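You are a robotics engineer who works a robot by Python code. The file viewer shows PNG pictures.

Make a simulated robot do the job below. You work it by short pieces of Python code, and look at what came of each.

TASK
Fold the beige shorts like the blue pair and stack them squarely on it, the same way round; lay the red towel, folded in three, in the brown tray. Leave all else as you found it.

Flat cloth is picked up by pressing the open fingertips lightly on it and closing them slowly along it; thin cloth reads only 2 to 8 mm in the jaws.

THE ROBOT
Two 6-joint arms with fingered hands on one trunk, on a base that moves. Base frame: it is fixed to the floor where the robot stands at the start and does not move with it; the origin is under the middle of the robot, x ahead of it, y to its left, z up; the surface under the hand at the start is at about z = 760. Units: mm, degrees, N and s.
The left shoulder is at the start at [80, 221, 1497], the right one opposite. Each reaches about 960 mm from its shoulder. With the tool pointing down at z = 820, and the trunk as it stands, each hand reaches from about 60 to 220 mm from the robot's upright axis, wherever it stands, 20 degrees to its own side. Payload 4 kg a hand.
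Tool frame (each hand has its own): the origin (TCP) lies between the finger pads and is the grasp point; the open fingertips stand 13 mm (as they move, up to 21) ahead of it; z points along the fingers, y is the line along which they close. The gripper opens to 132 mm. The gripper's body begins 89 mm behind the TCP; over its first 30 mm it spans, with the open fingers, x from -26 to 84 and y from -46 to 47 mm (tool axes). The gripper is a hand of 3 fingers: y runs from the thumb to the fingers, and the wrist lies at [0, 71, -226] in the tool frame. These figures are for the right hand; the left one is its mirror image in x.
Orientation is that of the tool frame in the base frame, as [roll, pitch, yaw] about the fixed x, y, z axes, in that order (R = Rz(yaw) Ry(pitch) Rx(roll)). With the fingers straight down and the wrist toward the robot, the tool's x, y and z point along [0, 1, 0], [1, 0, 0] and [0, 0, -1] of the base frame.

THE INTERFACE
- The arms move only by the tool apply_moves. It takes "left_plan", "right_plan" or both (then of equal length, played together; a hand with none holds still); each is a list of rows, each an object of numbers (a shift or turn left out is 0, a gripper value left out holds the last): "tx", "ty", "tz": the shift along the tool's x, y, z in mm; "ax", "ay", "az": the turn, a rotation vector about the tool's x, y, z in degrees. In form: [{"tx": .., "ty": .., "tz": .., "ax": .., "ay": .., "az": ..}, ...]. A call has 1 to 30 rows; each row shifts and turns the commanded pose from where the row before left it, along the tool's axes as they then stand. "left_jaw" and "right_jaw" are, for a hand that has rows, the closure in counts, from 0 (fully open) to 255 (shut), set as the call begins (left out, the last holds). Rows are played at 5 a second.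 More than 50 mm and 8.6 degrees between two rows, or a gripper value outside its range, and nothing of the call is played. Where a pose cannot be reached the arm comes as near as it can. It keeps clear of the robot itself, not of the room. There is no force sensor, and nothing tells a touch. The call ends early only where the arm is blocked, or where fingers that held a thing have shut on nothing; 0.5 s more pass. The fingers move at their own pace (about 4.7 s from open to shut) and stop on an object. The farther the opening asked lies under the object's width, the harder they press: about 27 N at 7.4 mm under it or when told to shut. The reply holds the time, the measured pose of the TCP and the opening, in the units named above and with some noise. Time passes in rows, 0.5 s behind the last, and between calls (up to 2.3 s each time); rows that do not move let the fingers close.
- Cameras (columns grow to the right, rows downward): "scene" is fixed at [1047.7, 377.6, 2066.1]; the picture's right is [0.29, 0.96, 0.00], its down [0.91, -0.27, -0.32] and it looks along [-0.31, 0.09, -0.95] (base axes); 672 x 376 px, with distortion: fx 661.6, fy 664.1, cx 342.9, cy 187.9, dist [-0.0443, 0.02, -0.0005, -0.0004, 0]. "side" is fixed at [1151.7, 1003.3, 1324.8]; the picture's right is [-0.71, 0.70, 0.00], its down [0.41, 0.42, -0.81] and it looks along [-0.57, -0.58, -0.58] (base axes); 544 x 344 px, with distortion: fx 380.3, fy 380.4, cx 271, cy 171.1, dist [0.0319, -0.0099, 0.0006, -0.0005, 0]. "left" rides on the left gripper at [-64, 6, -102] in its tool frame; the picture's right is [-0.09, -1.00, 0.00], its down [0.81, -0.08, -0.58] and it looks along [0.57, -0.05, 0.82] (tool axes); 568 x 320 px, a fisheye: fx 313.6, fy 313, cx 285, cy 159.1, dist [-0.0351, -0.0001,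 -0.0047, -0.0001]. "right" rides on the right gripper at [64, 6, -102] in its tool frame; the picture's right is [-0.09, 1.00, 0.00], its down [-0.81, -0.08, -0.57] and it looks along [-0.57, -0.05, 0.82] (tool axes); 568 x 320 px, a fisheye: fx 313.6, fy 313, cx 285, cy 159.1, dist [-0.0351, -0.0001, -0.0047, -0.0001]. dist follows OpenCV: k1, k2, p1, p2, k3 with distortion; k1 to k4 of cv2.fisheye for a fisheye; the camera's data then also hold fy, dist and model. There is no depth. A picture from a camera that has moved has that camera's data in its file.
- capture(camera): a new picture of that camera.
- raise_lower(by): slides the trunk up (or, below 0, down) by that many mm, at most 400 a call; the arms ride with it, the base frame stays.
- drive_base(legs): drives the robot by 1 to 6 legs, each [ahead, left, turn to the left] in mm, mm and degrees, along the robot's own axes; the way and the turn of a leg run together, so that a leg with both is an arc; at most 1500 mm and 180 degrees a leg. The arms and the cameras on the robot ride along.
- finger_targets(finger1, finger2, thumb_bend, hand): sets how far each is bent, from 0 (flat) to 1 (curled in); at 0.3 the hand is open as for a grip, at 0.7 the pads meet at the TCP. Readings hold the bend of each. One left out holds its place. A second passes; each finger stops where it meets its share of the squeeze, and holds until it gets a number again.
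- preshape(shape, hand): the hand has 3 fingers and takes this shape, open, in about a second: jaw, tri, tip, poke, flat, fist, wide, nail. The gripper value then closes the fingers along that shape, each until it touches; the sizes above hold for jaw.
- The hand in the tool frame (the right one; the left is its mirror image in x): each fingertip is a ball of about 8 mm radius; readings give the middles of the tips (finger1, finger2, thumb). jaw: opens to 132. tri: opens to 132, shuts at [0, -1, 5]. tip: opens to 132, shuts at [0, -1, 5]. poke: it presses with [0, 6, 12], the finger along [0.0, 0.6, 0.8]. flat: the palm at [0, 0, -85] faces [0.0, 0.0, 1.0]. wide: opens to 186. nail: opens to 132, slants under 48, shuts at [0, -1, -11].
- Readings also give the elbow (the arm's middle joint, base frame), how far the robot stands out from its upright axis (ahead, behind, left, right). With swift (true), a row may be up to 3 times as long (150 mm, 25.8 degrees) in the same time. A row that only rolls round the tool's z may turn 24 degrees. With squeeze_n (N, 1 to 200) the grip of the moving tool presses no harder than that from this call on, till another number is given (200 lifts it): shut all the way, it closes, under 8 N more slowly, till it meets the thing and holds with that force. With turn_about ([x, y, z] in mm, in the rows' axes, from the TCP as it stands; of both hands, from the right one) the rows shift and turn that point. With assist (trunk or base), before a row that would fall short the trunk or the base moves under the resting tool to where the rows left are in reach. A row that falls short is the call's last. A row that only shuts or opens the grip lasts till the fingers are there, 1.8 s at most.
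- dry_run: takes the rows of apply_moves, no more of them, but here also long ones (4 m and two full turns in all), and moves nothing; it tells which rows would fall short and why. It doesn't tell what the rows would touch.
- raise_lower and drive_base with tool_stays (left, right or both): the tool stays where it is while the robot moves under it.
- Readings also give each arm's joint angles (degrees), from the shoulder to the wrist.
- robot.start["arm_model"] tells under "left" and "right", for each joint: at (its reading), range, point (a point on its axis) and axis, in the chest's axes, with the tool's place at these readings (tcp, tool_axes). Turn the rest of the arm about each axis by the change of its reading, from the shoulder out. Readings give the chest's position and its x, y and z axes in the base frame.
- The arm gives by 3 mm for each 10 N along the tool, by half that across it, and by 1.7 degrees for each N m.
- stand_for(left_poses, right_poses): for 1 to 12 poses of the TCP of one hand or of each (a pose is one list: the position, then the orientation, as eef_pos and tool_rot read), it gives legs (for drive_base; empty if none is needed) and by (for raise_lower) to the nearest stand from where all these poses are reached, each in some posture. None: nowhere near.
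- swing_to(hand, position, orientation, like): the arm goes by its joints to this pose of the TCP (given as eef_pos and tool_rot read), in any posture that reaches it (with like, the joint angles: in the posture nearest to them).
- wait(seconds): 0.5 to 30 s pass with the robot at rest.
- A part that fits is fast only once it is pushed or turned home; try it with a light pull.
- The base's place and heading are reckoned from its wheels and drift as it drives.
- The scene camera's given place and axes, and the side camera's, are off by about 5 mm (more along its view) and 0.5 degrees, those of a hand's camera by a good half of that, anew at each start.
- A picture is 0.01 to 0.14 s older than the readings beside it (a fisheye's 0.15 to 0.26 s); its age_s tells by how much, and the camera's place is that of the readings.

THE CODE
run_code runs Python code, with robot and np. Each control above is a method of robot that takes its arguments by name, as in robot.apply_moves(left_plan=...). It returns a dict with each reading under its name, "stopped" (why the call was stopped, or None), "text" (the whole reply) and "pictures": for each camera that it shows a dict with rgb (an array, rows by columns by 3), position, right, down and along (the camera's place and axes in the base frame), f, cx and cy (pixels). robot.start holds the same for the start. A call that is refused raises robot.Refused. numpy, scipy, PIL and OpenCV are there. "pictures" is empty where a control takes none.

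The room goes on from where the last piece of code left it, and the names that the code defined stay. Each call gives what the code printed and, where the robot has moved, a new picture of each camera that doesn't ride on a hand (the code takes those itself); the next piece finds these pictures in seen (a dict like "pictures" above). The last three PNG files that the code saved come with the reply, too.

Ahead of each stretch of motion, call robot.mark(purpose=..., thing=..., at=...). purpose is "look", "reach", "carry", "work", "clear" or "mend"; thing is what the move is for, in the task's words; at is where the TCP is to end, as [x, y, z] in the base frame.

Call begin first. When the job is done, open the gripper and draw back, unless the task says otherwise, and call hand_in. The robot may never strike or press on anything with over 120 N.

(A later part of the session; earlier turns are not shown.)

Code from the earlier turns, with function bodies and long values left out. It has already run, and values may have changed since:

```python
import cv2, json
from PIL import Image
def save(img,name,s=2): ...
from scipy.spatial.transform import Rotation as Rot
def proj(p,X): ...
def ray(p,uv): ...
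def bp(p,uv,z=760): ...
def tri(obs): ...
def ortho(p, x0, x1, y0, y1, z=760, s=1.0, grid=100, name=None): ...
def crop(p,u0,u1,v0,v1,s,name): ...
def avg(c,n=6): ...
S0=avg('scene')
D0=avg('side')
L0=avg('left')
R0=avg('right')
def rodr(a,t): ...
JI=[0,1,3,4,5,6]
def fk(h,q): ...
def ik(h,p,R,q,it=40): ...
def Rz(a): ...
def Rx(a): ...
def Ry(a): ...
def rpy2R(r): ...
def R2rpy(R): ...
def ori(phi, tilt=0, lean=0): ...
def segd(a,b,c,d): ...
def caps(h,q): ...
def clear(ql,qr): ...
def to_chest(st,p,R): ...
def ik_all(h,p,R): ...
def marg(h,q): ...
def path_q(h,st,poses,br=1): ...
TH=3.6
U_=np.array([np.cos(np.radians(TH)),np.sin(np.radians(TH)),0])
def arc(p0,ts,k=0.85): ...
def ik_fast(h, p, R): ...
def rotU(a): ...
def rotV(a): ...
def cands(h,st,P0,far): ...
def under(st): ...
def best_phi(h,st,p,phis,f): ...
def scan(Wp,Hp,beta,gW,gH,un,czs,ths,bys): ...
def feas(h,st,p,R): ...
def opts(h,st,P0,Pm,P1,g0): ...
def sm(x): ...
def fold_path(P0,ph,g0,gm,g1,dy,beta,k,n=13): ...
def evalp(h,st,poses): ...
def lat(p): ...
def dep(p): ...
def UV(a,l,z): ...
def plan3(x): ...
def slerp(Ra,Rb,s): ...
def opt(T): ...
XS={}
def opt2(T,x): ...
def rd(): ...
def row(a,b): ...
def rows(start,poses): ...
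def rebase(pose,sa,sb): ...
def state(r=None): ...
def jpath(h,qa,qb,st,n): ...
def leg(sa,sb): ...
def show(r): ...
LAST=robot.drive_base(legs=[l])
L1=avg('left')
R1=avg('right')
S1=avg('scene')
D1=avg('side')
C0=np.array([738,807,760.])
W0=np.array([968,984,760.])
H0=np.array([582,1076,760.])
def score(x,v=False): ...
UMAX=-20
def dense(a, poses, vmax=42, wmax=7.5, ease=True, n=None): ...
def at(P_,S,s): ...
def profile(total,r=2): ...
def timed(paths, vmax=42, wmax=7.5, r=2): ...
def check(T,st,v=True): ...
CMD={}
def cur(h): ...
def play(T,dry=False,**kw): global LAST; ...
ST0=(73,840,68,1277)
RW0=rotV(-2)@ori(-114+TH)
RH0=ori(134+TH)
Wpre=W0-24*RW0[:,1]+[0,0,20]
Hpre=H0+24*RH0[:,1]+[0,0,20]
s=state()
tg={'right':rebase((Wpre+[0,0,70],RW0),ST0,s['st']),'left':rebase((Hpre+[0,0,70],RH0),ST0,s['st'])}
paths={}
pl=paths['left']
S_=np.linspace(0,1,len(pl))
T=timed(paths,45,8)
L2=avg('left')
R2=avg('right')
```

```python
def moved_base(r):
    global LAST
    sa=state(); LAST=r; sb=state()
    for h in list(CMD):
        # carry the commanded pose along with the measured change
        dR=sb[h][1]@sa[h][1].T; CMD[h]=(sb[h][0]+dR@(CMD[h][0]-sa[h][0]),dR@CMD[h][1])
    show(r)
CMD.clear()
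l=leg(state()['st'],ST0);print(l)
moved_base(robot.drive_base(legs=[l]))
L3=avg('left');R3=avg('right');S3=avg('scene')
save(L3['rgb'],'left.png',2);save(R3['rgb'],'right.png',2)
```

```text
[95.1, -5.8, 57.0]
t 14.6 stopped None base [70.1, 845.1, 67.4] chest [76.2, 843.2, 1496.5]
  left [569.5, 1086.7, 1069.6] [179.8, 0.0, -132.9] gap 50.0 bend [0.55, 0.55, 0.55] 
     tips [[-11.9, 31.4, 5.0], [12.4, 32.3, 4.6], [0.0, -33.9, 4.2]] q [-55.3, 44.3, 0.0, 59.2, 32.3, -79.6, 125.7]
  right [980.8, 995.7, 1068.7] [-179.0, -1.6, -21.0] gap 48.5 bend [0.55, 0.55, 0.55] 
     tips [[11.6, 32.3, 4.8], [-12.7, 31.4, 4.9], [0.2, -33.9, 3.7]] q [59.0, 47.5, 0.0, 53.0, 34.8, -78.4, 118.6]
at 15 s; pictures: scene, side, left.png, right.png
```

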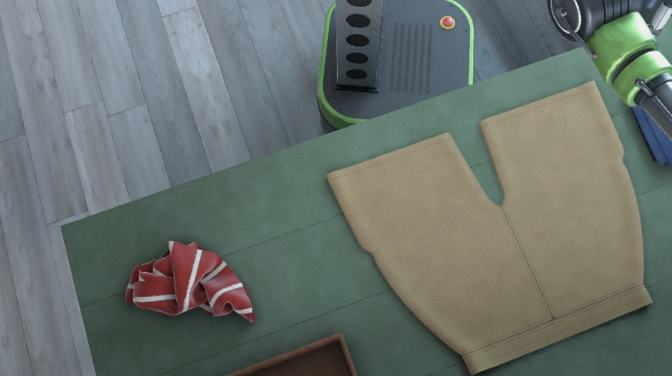

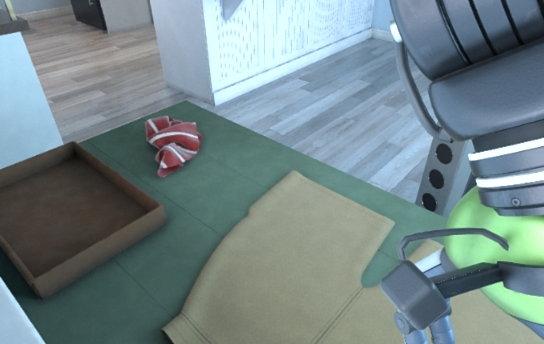

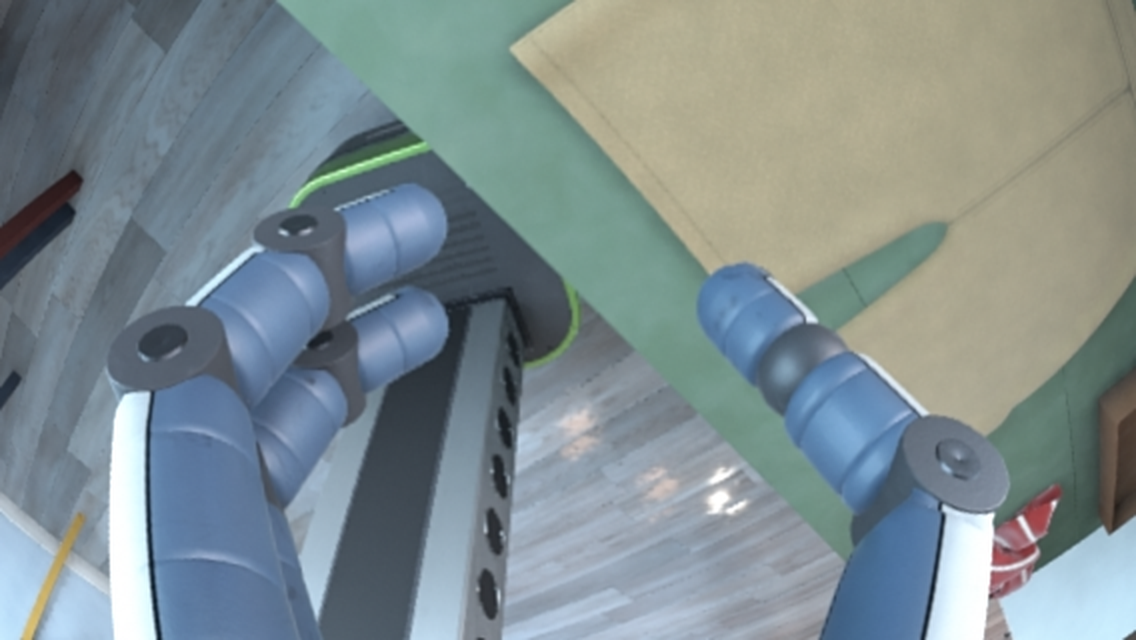

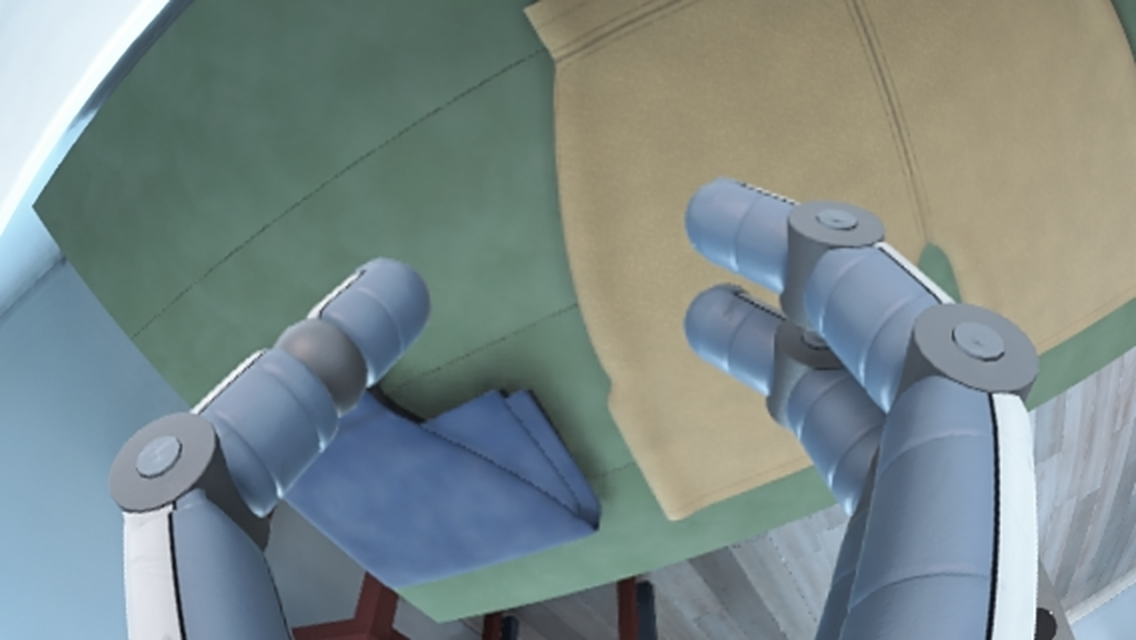

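```python
moved_base(robot.raise_lower(by=-220))
L4=avg('left');R4=avg('right');S4=avg('scene')
save(L4['rgb'],'left.png',2);save(R4['rgb'],'right.png',2)
a=np.hstack([ortho(L3,440,800,800,1200,s=2,grid=50),ortho(L4,440,800,800,1200,s=2,grid=50)])
b=np.hstack([ortho(R3,760,1120,800,1200,s=2,grid=50),ortho(R4,760,1120,800,1200,s=2,grid=50)])
Image.fromarray(np.vstack([b,a])).save('o1.png')
```

```text
t 18.0 stopped None base [70.0, 845.1, 67.4] chest [75.2, 844.1, 1277.1]
  left [568.9, 1087.5, 849.9] [179.9, -0.1, -132.9] gap 50.0 bend [0.55, 0.55, 0.55] 
     tips [[-11.9, 31.4, 5.0], [12.4, 32.3, 4.6], [0.0, -33.9, 4.2]] q [-55.3, 44.4, 0.0, 59.0, 32.3, -79.5, 125.7]
  right [979.8, 996.2, 848.8] [-179.1, -1.6, -21.0] gap 48.5 bend [0.55, 0.55, 0.55] 
     tips [[11.6, 32.3, 4.8], [-12.7, 31.4, 4.9], [0.2, -33.9, 3.7]] q [58.9, 47.5, 0.0, 52.9, 34.8, -78.3, 118.5]
at 18 s; pictures: scene, side, left.png, right.png, o1.png
```

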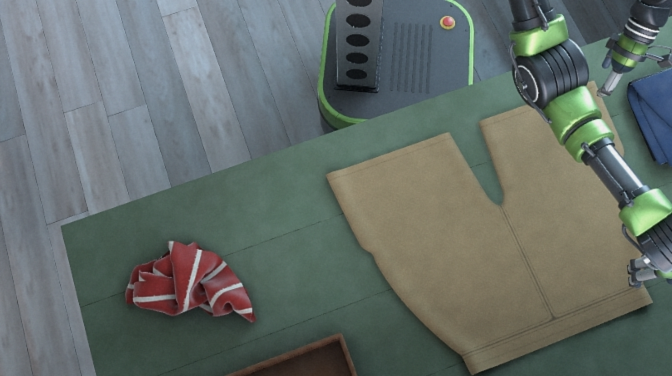

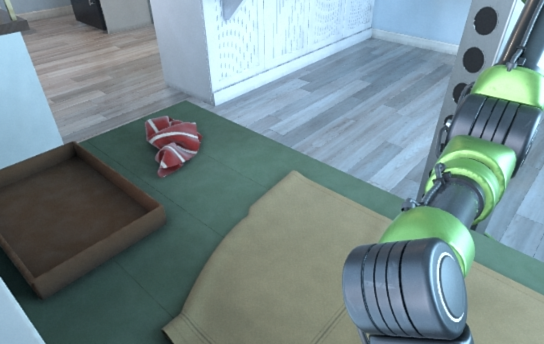

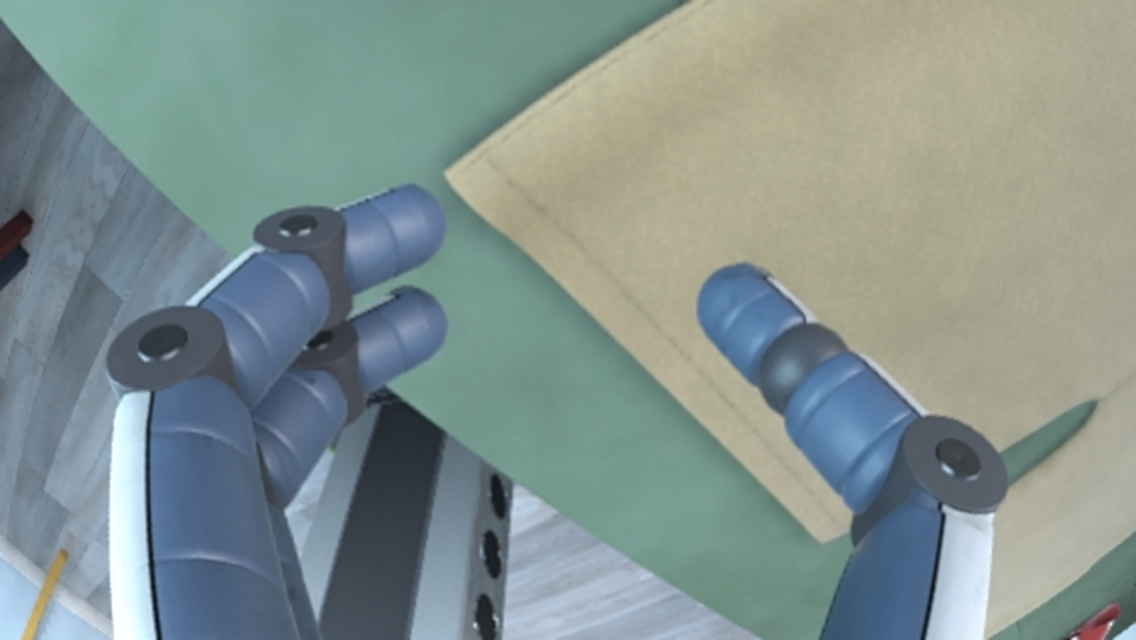

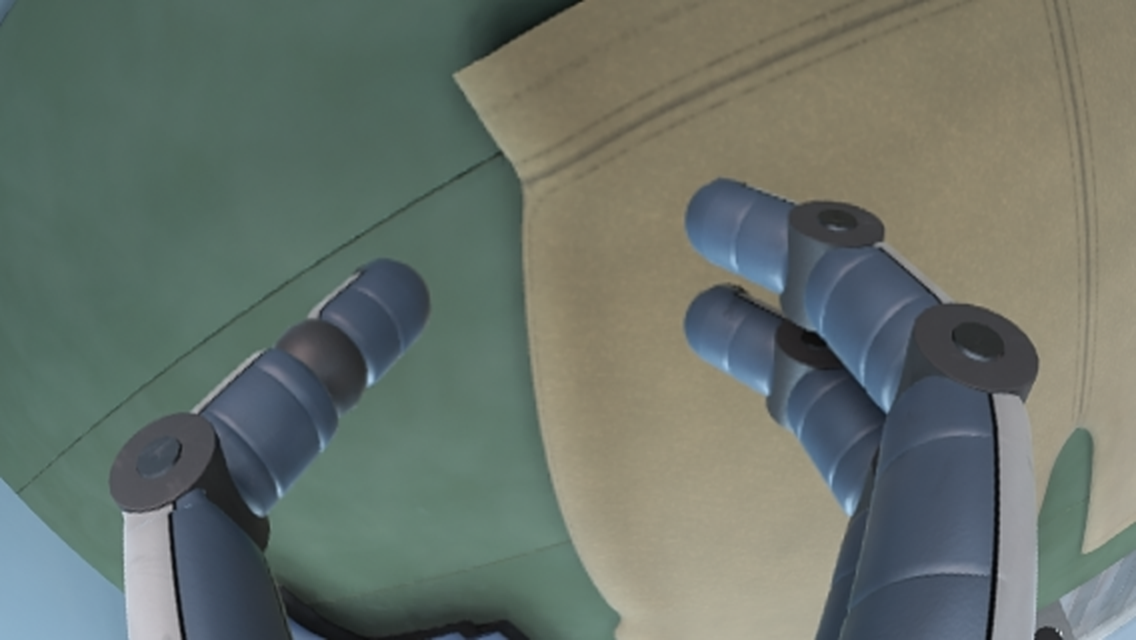

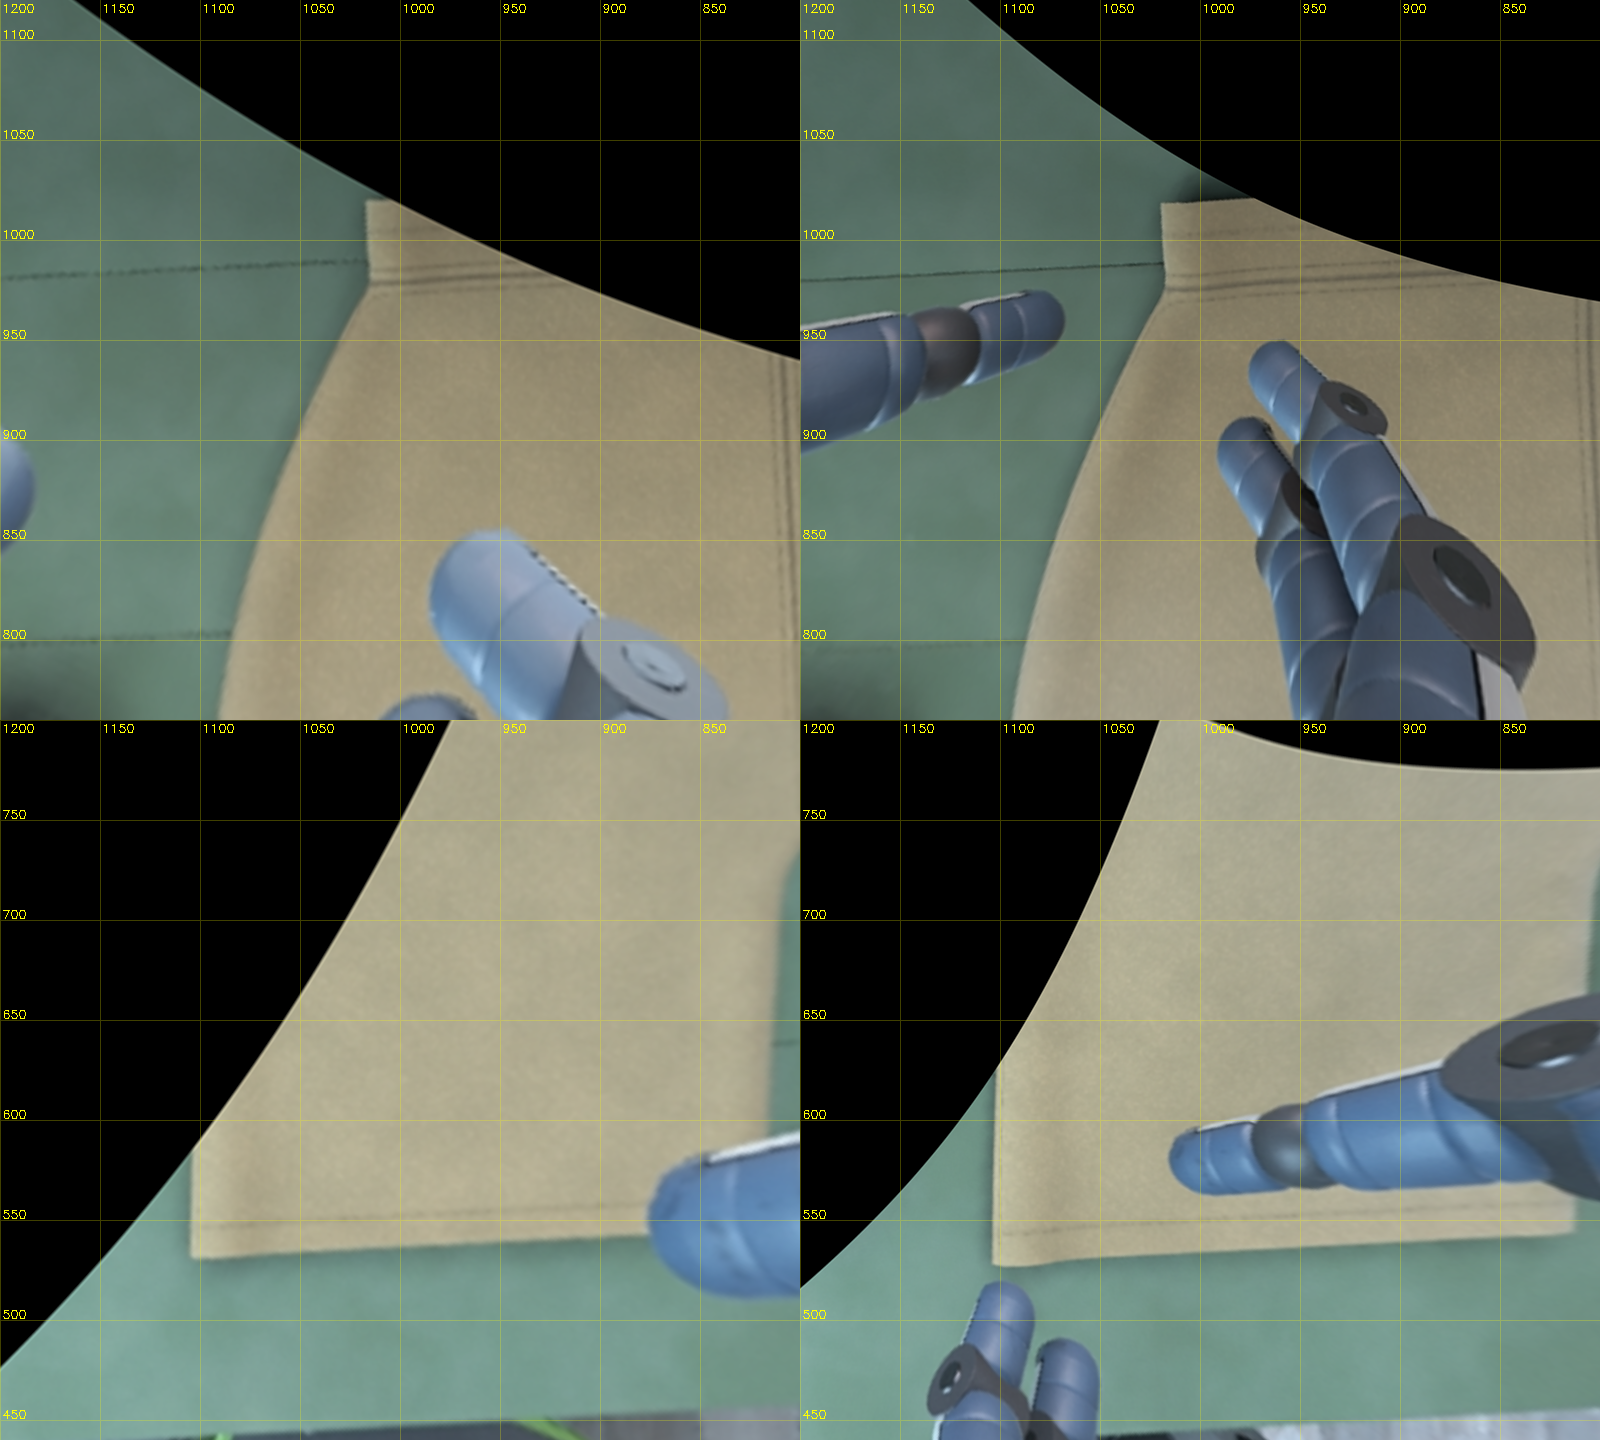

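```python
from scipy.ndimage import map_coordinates, gaussian_filter1d
from scipy.optimize import least_squares
def trace(p,A,B,kind,z=760,w=18,step=12,seg=10):
    # points on a line on the table, looked for near A-B; returns pixels
    A=np.array([A[0],A[1],z],float);B=np.array([B[0],B[1],z],float);d=(B-A)/np.linalg.norm(B-A);n=np.array([-d[1],d[0],0])
    off=np.arange(-w,w+.01,0.25);out=[];img=p['rgb'].astype(float);H,W=img.shape[:2]
    for t in np.arange(0,np.linalg.norm(B-A),step):
        X=A+(t+np.linspace(-seg/2,seg/2,7))[:,None,None]*d+off[None,:,None]*n
        uv=proj(p,X)
        if uv[...,0].min()<2 or uv[...,1].min()<2 or uv[...,0].max()>W-3 or uv[...,1].max()>H-3: continue
        pr=np.stack([map_coordinates(img[...,c],[uv[...,1],uv[...,0]],order=1).mean(0) for c in range(3)],-1)
        gr=(pr[:,1]-(pr[:,0]+pr[:,2])/2)/pr.mean(1)
        px=np.linalg.norm(uv[3,-1]-uv[3,0])/(2*w); sg=max(0.8/px,0.5)/0.25
        if kind=='dark':
            if gr.min()<0.06 or (pr[:,0]/pr[:,1]).max()>0.9: continue
            f=gaussian_filter1d(pr.mean(1),sg,order=2)*sg*sg;i=np.argmax(f[8:-8])+8
            if f[i]<0.8: continue
        else:
            if max(gr[:12].mean(),gr[-12:].mean())<0.08 or min(gr[:12].mean(),gr[-12:].mean())>0.05: continue
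            f=np.linalg.norm(gaussian_filter1d(pr,sg,axis=0,order=1),axis=1);i=np.argmax(f[8:-8])+8
        out.append(uv[3,i])
    return np.array(out).reshape(-1,2)
VIEWS=[('scene',None,S0),('side',None,D0),('scene',None,S1),('side',None,D1),('left',0,L0),('right',0,R0),('left',1,L1),('right',1,R1),('left',1,L2),('right',1,R2),('left',2,L3),('right',2,R3),('left',2,L4),('right',2,R4)]
LD=[-272,-96,80,256] 
print([dep([x,y,760]) for x,y in ((457,810),(488,300),(660,480),(845,450),(987,1020),(800,1100))])
OBS=[]
for vi,(c,k,p) in enumerate(VIEWS):
    for li,a in enumerate((-280,-99,81,262)):
        sh={'scene':12,'side':-3}.get(c,0)
        uv=trace(p,UV(a+sh,-850,760),UV(a+sh,660,760),'edge' if li==0 else 'dark',w=14)
        if len(uv)>=4:
            dd=np.array([dep(x) for x in bp(p,uv)]); ll=np.array([lat(x) for x in bp(p,uv)])
            co=np.polyfit(ll,dd,1)
            for _ in range(4):
                e=dd-np.polyval(co,ll); m=np.abs(e)<max(1.0,2*np.median(np.abs(e))); co=np.polyfit(ll[m],dd[m],1)
            OBS.append((vi,li,uv[m])); print(vi,c,k,li,m.sum(),'dep',round(np.mean(dd[m]),1),'lat',round(ll[m].min()),round(ll[m].max()),'ang',round(np.degrees(co[0]),2),'sd',round(e[m].std(),2))
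```

```text
[np.float64(-280.25713912975635), np.float64(-281.34147550842977), np.float64(-98.37858470349066), np.float64(84.37264446986018), np.float64(261.88303603838335), np.float64(80.27527938464165)]
0 scene None 0 89 dep -265.8 lat -802 542 ang -0.05 sd 0.24
0 scene None 1 36 dep -86.7 lat -850 362 ang -0.02 sd 0.31
0 scene None 2 40 dep 92.4 lat -694 338 ang -0.02 sd 0.19
0 scene None 3 5 dep 271.9 lat -202 242 ang -0.01 sd 0.1
1 side None 0 78 dep -279.4 lat -838 206 ang -0.47 sd 0.33
1 side None 1 23 dep -100.0 lat -838 26 ang -0.36 sd 0.39
1 side None 2 48 dep 78.9 lat -838 -274 ang -0.11 sd 0.32
1 side None 3 16 dep 256.5 lat -382 -202 ang 0.01 sd 0.19
2 scene None 0 75 dep -265.3 lat -850 542 ang -0.04 sd 0.3
2 scene None 1 33 dep -86.7 lat -850 338 ang -0.03 sd 0.29
2 scene None 2 40 dep 92.4 lat -694 338 ang -0.01 sd 0.2
2 scene None 3 4 dep 272.1 lat 206 242 ang -0.12 sd 0.1
3 side None 0 83 dep -279.2 lat -838 182 ang -0.49 sd 0.33
3 side None 1 21 dep -100.3 lat -838 26 ang -0.35 sd 0.44
3 side None 2 48 dep 78.9 lat -838 -274 ang -0.12 sd 0.31
3 side None 3 15 dep 256.5 lat -370 -202 ang 0.0 sd 0.22
4 left 0 0 10 dep -281.2 lat -478 -370 ang 0.33 sd 0.07
4 left 0 1 22 dep -98.7 lat -562 -310 ang 0.15 sd 0.25
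4 left 0 2 17 dep 83.7 lat -586 -370 ang 0.04 sd 0.42
5 right 0 0 16 dep -280.5 lat -850 -670 ang 0.01 sd 0.1
5 right 0 1 6 dep -97.3 lat -850 -790 ang 0.27 sd 0.07
5 right 0 2 15 dep 87.1 lat -850 -682 ang 0.27 sd 0.28
6 left 1 0 7 dep -282.9 lat 386 458 ang 0.34 sd 0.11
6 left 1 1 4 dep -101.4 lat 314 350 ang 0.36 sd 0.07
6 left 1 2 10 dep 81.0 lat 350 458 ang 0.22 sd 0.11
6 left 1 3 11 dep 262.6 lat 386 650 ang 0.22 sd 0.48
7 right 1 0 43 dep -284.8 lat -346 218 ang 0.33 sd 0.23
7 right 1 1 4 dep -100.5 lat -22 14 ang 0.24 sd 0.17
7 right 1 2 5 dep 82.2 lat -358 -310 ang -0.36 sd 0.31
8 left 1 0 75 dep -279.0 lat -778 290 ang 0.13 sd 0.31
9 right 1 0 47 dep -276.5 lat -718 38 ang 0.24 sd 0.34
9 right 1 1 24 dep -93.3 lat -562 38 ang 0.25 sd 0.41
9 right 1 2 22 dep 87.3 lat -706 -454 ang 0.53 sd 0.14
10 left 2 0 64 dep -280.4 lat -394 422 ang 0.65 sd 0.32
10 left 2 1 4 dep -99.5 lat -34 2 ang 0.48 sd 0.14
10 left 2 2 27 dep 75.1 lat -694 -310 ang 1.03 sd 0.47
11 right 2 0 52 dep -282.3 lat -262 650 ang 0.63 sd 0.4
11 right 2 1 4 dep -99.2 lat 314 350 ang 0.0 sd 0.31
11 right 2 2 14 dep 84.0 lat 278 446 ang 0.7 sd 0.13
11 right 2 3 38 dep 267.9 lat 206 650 ang 0.81 sd 0.24
12 left 2 0 36 dep -280.1 lat -34 482 ang 0.55 sd 0.14
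13 right 2 2 10 dep 79.7 lat 290 470 ang 0.52 sd 0.33
13 right 2 3 32 dep 266.8 lat 206 650 ang 0.75 sd 0.09
at 18 s; pictures: none, as the robot has not moved
```

```python
def q_(u,v,s): return np.array([(u+.5)/s-.5,(v+.5)/s-.5])
iS,iD,iL0,iR0,iL1,iR1,iL2,iR2,iL3,iR3,iL4,iR4=0,1,4,5,6,7,8,9,10,11,12,13
PTS={'HL':[(iS,q_(1485,202,2.5)),(iL1,q_(1328,250,2.5)),(iL3,q_(511,49,2)),(iL4,q_(444,175,2)),(iR3,q_(674,521,2))],
'WL':[(iS,q_(1632,756,2.5)),(iR3,q_(524,10,2)),(iR4,q_(453,75,2))],
'HiL':[(iS,q_(1198,303,2.5)),(iD,q_(1283,716,3)),(iR1,q_(569,353,2)),(iL4,q_(822,543,2))],
'HiR':[(iS,q_(1122,331,2.5)),(iD,q_(1186,668,3)),(iR1,q_(565,437,2)),(iR2,q_(568,610,2))],
'HR':[(iS,q_(815,437,2.5)),(iD,q_(884,511,3)),(iR1,q_(554,634,2)),(iR2,q_(585,464,2))],
'CR':[(iS,q_(1253,515,2.5)),(iD,q_(1090,861,3)),(iR1,q_(852,400,2)),(iL3,q_(947,224,2)),(iR3,q_(930,243,2)),(iR4,q_(1080,428,2))],
'TC':[(iS,q_(153,566,2.5)),(iR0,q_(520,367,2)),(iD,q_(556,301,3))],
'TT':[(iS,q_(632,806,2.5)),(iL0,q_(580,132,2)),(iR2,q_(292,220,2)),(iD,q_(483,532,3))],
'TR':[(iS,q_(853,832,2.5)),(iL0,q_(428,352,2)),(iD,q_(490,617,3)),(iR2,q_(212,390,2))],
'WR':[(iS,q_(1183,938,2.5)),(iD,q_(486,989,3)),(iL0,q_(354,450,2))],
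'B1':[(iS,np.array([592+545/8-.5,50+915/8-.5])),(iL1,q_(752,67,2.5)),(iR3,q_(527,390,2))],
'B2':[(iS,np.array([592+305/8-.5,50+278/8-.5])),(iL1,q_(1168,347,2.5)),(iR3,q_(596,530,2))]}
def adj(p,m,od=None):
    B=np.array([p['right'],p['down'],p['along']]).T;U,_,Vt=np.linalg.svd(B);B=U@Vt
    pos=p['position']+B@m[:3];B=B@Rot.from_rotvec(np.radians(m[3:])).as_matrix()
    if od is not None:
        Rr=Rz(od[2]);c=np.array([70,845,0.]);pos=Rr@(pos-c)+c+[od[0],od[1],0];B=Rr@B
    q=dict(p);q.update(position=pos,right=B[:,0],down=B[:,1],along=B[:,2]);return q
CN=['scene','side','left','right'];PN=list(PTS)
def unpack(x):
    M={c:x[6*i:6*i+6] for i,c in enumerate(CN)};od={None:None,0:None,1:x[24:27],2:x[27:30]}
    return M,od,x[30],x[31],x[32:36],x[36:].reshape(-1,3)
def resid(x):
    M,od,z,ang,dl,X=unpack(x);V=[adj(p,M[c],od[k]) for c,k,p in VIEWS];r=[]
    u=Rz(ang)@U_
    for vi,li,uv in OBS:
        if (vi,li) in ((7,2),(2,3)) : continue
        Y=bp(V[vi],uv,z);dist=np.linalg.norm(Y-V[vi]['position'],axis=1)
        r.append(((Y-C0)@u-dl[li])/(0.3+dist/V[vi]['f']*0.4)/np.sqrt(max(1,len(uv)/4)))
    for j,n in enumerate(PN):
        for vi,uv in PTS[n]: r.append((proj(V[vi],X[j])-uv)/0.8)
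    r.append([(X[PN.index('TC')][2]-z)/.5])
    for c in CN:
        f=1 if c in('scene','side') else .55
        r.append(M[c]/(f*np.array([4,4,7,.4,.4,.4])))
    r.append(od[1]/[10,10,1]);r.append((od[2]-od[1])/[6,6,1])
    return np.concatenate(r)
x0=np.r_[np.zeros(30),760,0,-280,-99,81,262,np.concatenate([tri([(VIEWS[vi][2],uv) for vi,uv in PTS[n]])[0] for n in PN])]
sol=least_squares(resid,x0,loss='soft_l1');MC,OD,ZT,ANG,DL,XP=unpack(sol.x)
cov=np.linalg.inv(sol.jac.T@sol.jac);np.set_printoptions(precision=2)
print(MC,OD,'z',ZT,'+-',cov[30,30]**.5,ANG,DL,'rms',np.sqrt(np.mean(sol.fun**2)),np.abs(sol.fun).max())
for n,X in zip(PN,XP): print(n,X,round(dep(X),1),round(lat(X),1))
def tipsw(h,r=None):
    r=r or LAST;p,R=state(r)[h];return p+np.array(r[h+'_fingertips'])@R.T
ims=[]
for h,p in (('left',L4),('right',R4)):
    im=cv2.resize(p['rgb'],None,fx=3,fy=3,interpolation=cv2.INTER_CUBIC)
    for pp,col in ((p,(255,0,0)),(adj(p,MC[h]),(255,255,0))):
        for t in tipsw(h):
            uv=proj(pp,t);cv2.circle(im,tuple(np.round((uv+.5)*3-.5).astype(int).tolist()),int(3*8*313/np.linalg.norm(t-pp['position'])),col,1)
    ims.append(im[200:620,450:1250])
save(np.vstack(ims),'c.png',1.5)
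```

```text
{'scene': array([ 0.78, -1.95, -2.09,  0.41, -0.25, -0.08]), 'side': array([-0.72, -3.85, -5.09,  0.13, -0.46,  0.25]), 'left': array([-0.51, -0.59,  0.74, -0.1 ,  0.12, -0.23]), 'right': array([ 1.1 ,  0.17,  4.38, -0.  ,  0.25, -0.27])} {None: None, 0: None, 1: array([-0.09, -1.16,  0.04]), 2: array([-1.54, -0.97,  0.58])} z 762.980299438804 +- 1.8218689195074815 0.15386239636556648 [-279.53  -99.78   80.    259.55] rms 0.312881469945825 6.085052502205031
HL [ 528.74 1108.85  772.91] -189.9 314.4
WL [1013.07 1024.19  770.26] 288.2 199.5
HiL [546.44 829.86 767.29] -189.7 34.8
HiR [551.32 759.54 766.26] -189.3 -35.6
HR [569.71 478.81 770.28] -188.6 -317.0
CR [737.14 806.01 766.27] -0.9 -0.9
TC [517.74 -77.17 762.99] -275.3 -868.6
TT [824.   259.87 772.13] 51.5 -551.5
TR [896.89 413.9  813.82] 133.9 -402.3
WR [1038.67  633.    778.02] 289.1 -192.5
B1 [ 753.36 1154.54  782.56] 37.2 345.9
B2 [ 566.57 1173.33  787.82] -148.1 376.4
at 18 s; pictures: c.png
```

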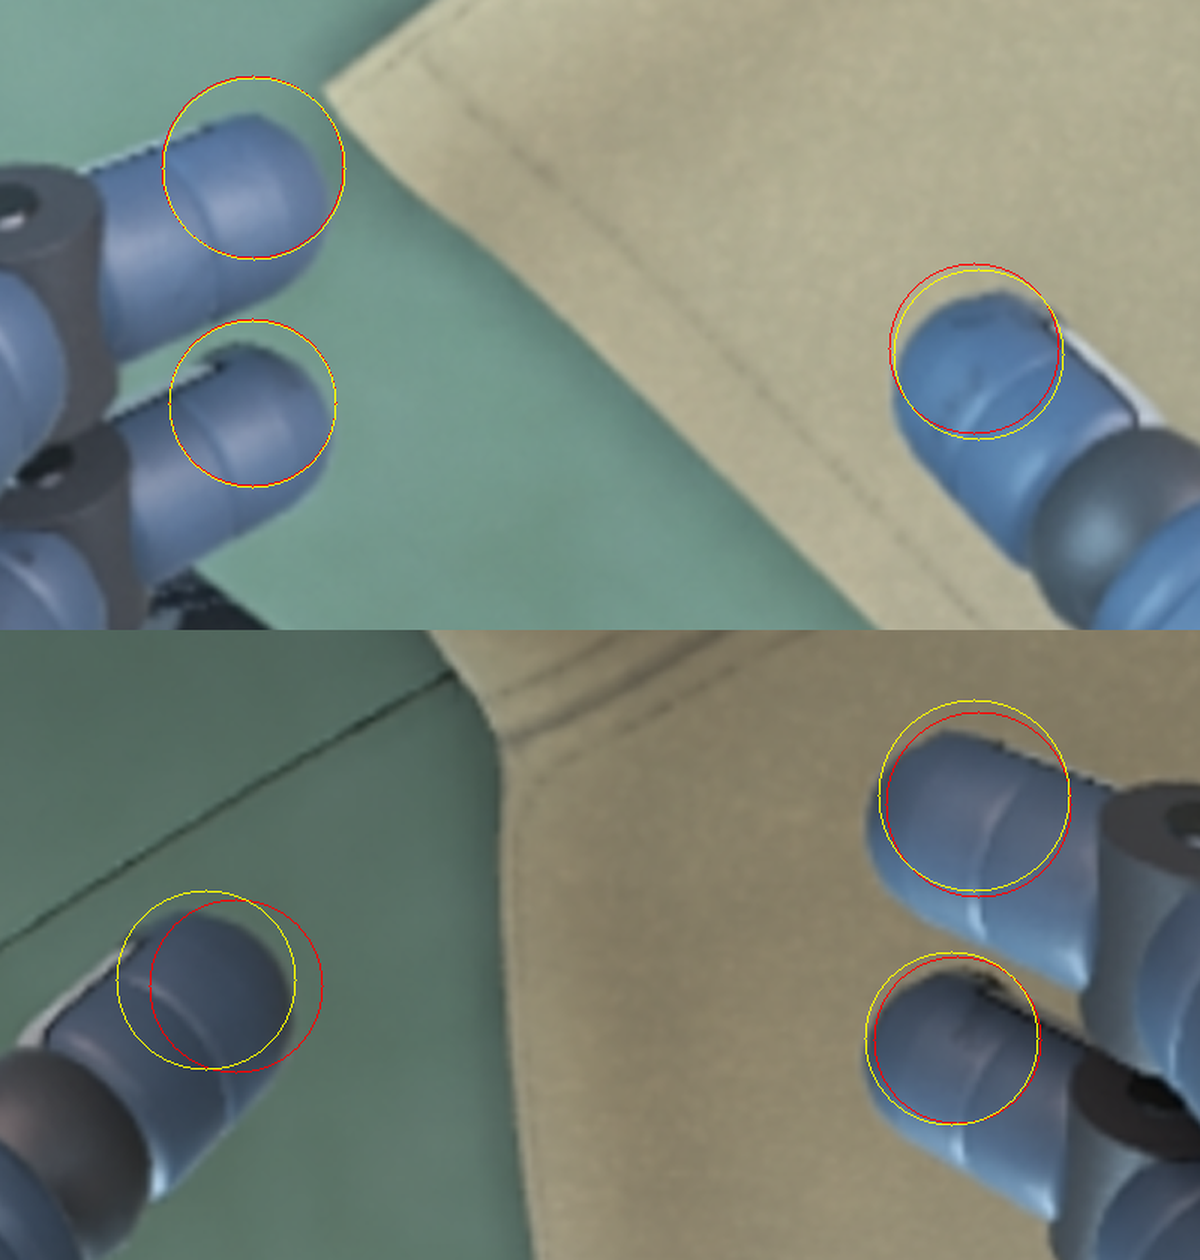

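```python
ODO=OD[2].copy(); OC=np.array([70,845,0.])
TH=3.75; U_=Rz(TH)@[1,0,0];V_=Rz(TH)@[0,1,0]
def o2t(p,R): Rr=Rz(ODO[2]); return (Rr@(np.array(p)-OC)+OC+[ODO[0],ODO[1],0],Rr@R)
def state(r=None):
    r=r or LAST; o={}
    for h in ('left','right'):
        o[h]=o2t(np.array(r[h+'_eef_pos'],float),rpy2R(r[h+'_tool_rot']))
        o[h+'_q']=np.array(r[h+'_joint angles'])[JI]
    b=r['robot x, y, heading'];c=r['chest position']
    bb=o2t([b[0],b[1],0],np.eye(3))[0]
    o['st']=(bb[0],bb[1],b[2]+ODO[2],c[2]); return o
def pic(c,n=4):
    return adj(avg(c,n),MC[c],ODO if c in('left','right') else None)
def tipsw(h,r=None):
    r=r or LAST;p,R=state(r)[h];return p+np.array(r[h+'_fingertips'])@R.T
def dl(p): return np.array([dep(p),lat(p),p[2]])
def show(r):
    s=state(r)
    print('t',r['time'],'stopped',r['stopped'],'stand',np.array(s['st']))
    for h in ('left','right'):
        e=s[h][0]-CMD[h][0] if h in CMD else None
        print(' ',h,'pos',s[h][0],'dl',dl(s[h][0]),'err',e,'gap',r[h+'_finger_gap'],'bend',r[h+'_bend'],'\n     tips',r[h+'_fingertips'],'tipz',tipsw(h,r)[:,2],'q',s[h+'_q'])
def fl(p): return [round(float(v),1) for v in p]
CMD.clear(); s=state(); show(LAST)
RW0=ori(-114+TH);RH0=ori(134+TH)
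Wp=UV(248,178,774.);Hp=UV(-163,294,774.)
T={}
for h,p,R in (('left',Hp,RH0),('right',Wp,RW0)):
    a=s[h];T[h]=[]
    for fz,fx in ((.15,.25),(.42,.65),(.68,.93),(.84,1),(.93,1),(.98,1),(1,1)):
        q=a[0]+(p-a[0])*np.array([fx,fx,fz]);T[h].append((q,slerp(a[1],R,fx)))
check(T,s['st']);play(T,dry=True)
```

```text
t 18.0 stopped None stand [  68.46  844.13   67.98 1277.1 ]
  left pos [ 564.87 1091.59  849.9 ] dl [-154.14  295.31  849.9 ] err None gap 50.0 bend [0.55, 0.55, 0.55] 
     tips [[-11.9, 31.4, 5.0], [12.4, 32.3, 4.6], [0.0, -33.9, 4.2]] tipz [844.93 845.38 845.64] q [-55.3  44.4  59.   32.3 -79.5 125.7]
  right pos [ 976.68 1004.47  848.8 ] dl [251.08 181.44 848.8 ] err None gap 48.5 bend [0.55, 0.55, 0.55] 
     tips [[11.6, 32.3, 4.8], [-12.7, 31.4, 4.9], [0.2, -33.9, 3.7]] tipz [843.82 843.05 845.64] q [ 58.9  47.5  52.9  34.8 -78.3 118.5]
left 7 rows; Lmax 684 margin 37.6 max dq [0.   1.11 2.07 0.44 2.33 1.57] zmin 774.0 end [-55.42  42.49  48.93  34.31 -69.48 119.28]
right 7 rows; Lmax 710 margin 29.9 max dq [0.11 0.87 4.85 0.68 2.74 2.24] zmin 774.0 end [ 59.29  51.55  31.92  37.56 -66.68 108.81]
clear [117, 120, 125, 129, 131, 133, 134]
every row is in reach
left fingertips at the last pose, as now bent (base frame): [[545.0, 1117.0, 769.0], [529.0, 1099.0, 769.0], [586.0, 1063.0, 770.0]]
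right fingertips at the last pose, as now bent (base frame): [[978.0, 959.0, 769.0], [955.0, 968.0, 769.0], [990.0, 1025.0, 770.0]]
at 18 s; pictures: scene, side
```

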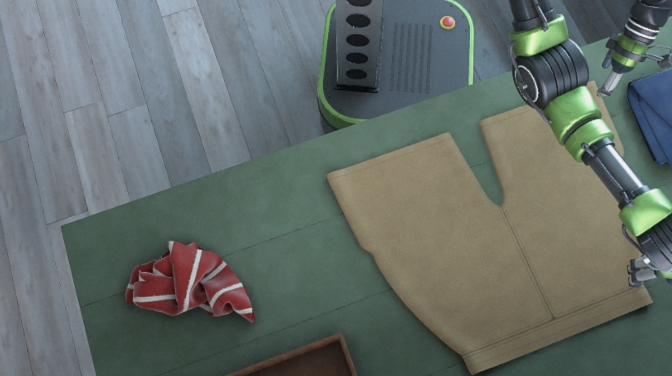

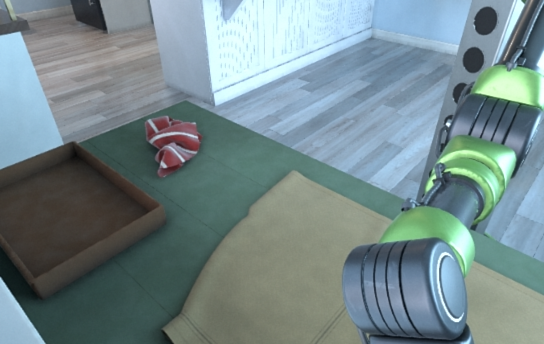

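```python
robot.mark(purpose='reach',thing='beige shorts',at=fl(Hp))
play(T)
def hands(s=2):
    global PL_,PR_
    PL_=pic('left');PR_=pic('right');save(PL_['rgb'],'left.png',s);save(PR_['rgb'],'right.png',s)
hands()
```

```text
t 19.8 stopped None stand [  68.46  844.13   67.98 1277.3 ]
  left pos [ 556.29 1089.5   775.3 ] dl [-162.84  293.78  775.3 ] err [ 0.17 -0.21  1.3 ] gap 50.0 bend [0.55, 0.55, 0.55] 
     tips [[-11.9, 31.4, 5.0], [12.4, 32.3, 4.6], [0.0, -33.9, 4.2]] tipz [770.3 770.7 771.1] q [-55.3  42.   50.7  34.  -70.5 119.6]
  right pos [ 974.92 1000.95  776.6 ] dl [249.09 178.04 776.6 ] err [1.09 0.11 2.6 ] gap 48.5 bend [0.55, 0.55, 0.55] 
     tips [[11.6, 32.3, 4.8], [-12.7, 31.4, 4.9], [0.2, -33.9, 3.7]] tipz [771.73 771.55 773.02] q [ 59.3  50.1  35.9  37.2 -68.2 110.5]
at 20 s; pictures: scene, side, left.png, right.png
```

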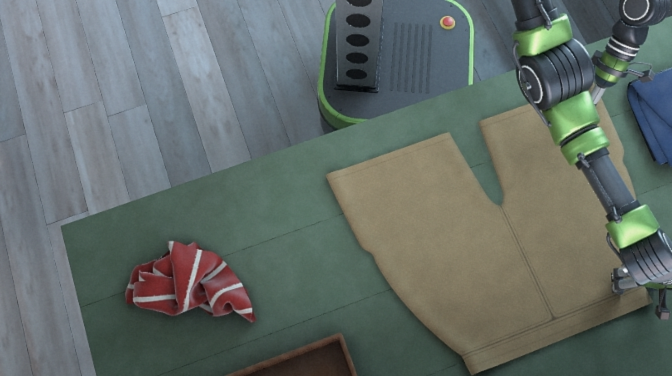

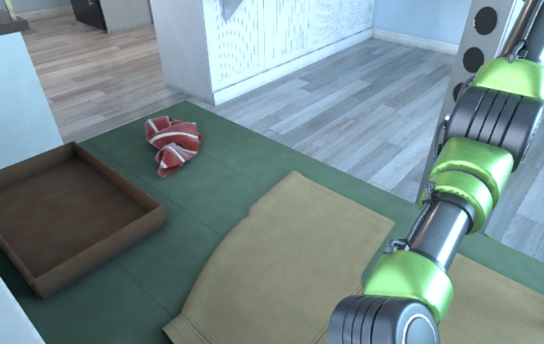

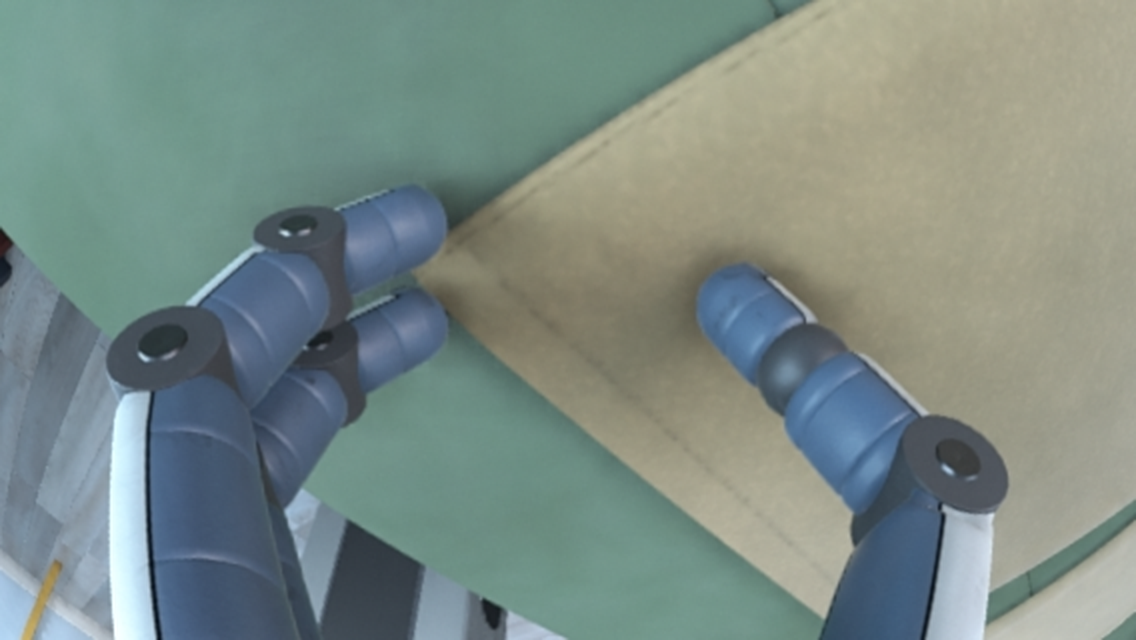

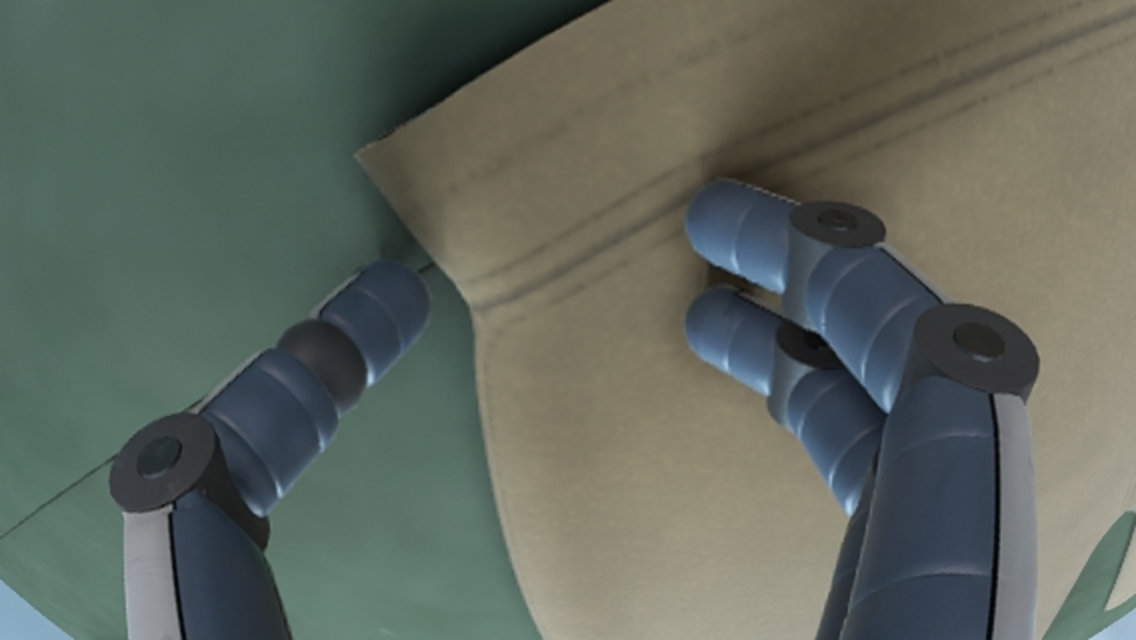

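```python
robot.mark(purpose='reach',thing='beige shorts',at=fl(Hp-25*RH0[:,1]))
T={'left':[],'right':[]}
RW0b=RW0@Rx(-1.2)
for i in range(1,12):
    f=min(1,i/9)
    T['left'].append((Hp-24*f*RH0[:,1]-[0,0,1.5*min(1,i/2)],RH0))
    T['right'].append((Wp+23*f*RW0[:,1]-[0,0,1.5*min(1,i/2)],RW0b))
print((RW0b@[0,-34,4])[2],(RW0b@[0,32,5])[2])
play(T,left_jaw=255,right_jaw=255)
hands()
```

```text
-4.711165009933518 -4.328745981106805
t 22.5 stopped None stand [  68.46  844.13   67.98 1277.1 ]
  left pos [ 574.86 1073.39  775.1 ] dl [-145.37  276.49  775.1 ] err [ 0.97 -0.18  2.6 ] gap 0.0 bend [0.71, 0.71, 0.67] 
     tips [[-11.9, 4.3, 5.4], [11.7, 4.9, 6.2], [0.4, -12.0, 2.4]] tipz [769.71 768.87 772.72] q [-57.1  46.1  43.1  34.2 -66.6 119.1]
  right pos [967.13 979.57 775.9 ] dl [239.93 157.22 775.9 ] err [1.27 0.31 3.4 ] gap 0.0 bend [0.7, 0.7, 0.7] 
     tips [[11.1, 8.9, 4.7], [-12.3, 9.7, 5.3], [0.6, -7.8, 4.7]] tipz [771.4  770.69 771.08] q [ 60.7  47.2  41.5  35.9 -71.4 111.3]
at 23 s; pictures: scene, side, left.png, right.png
```

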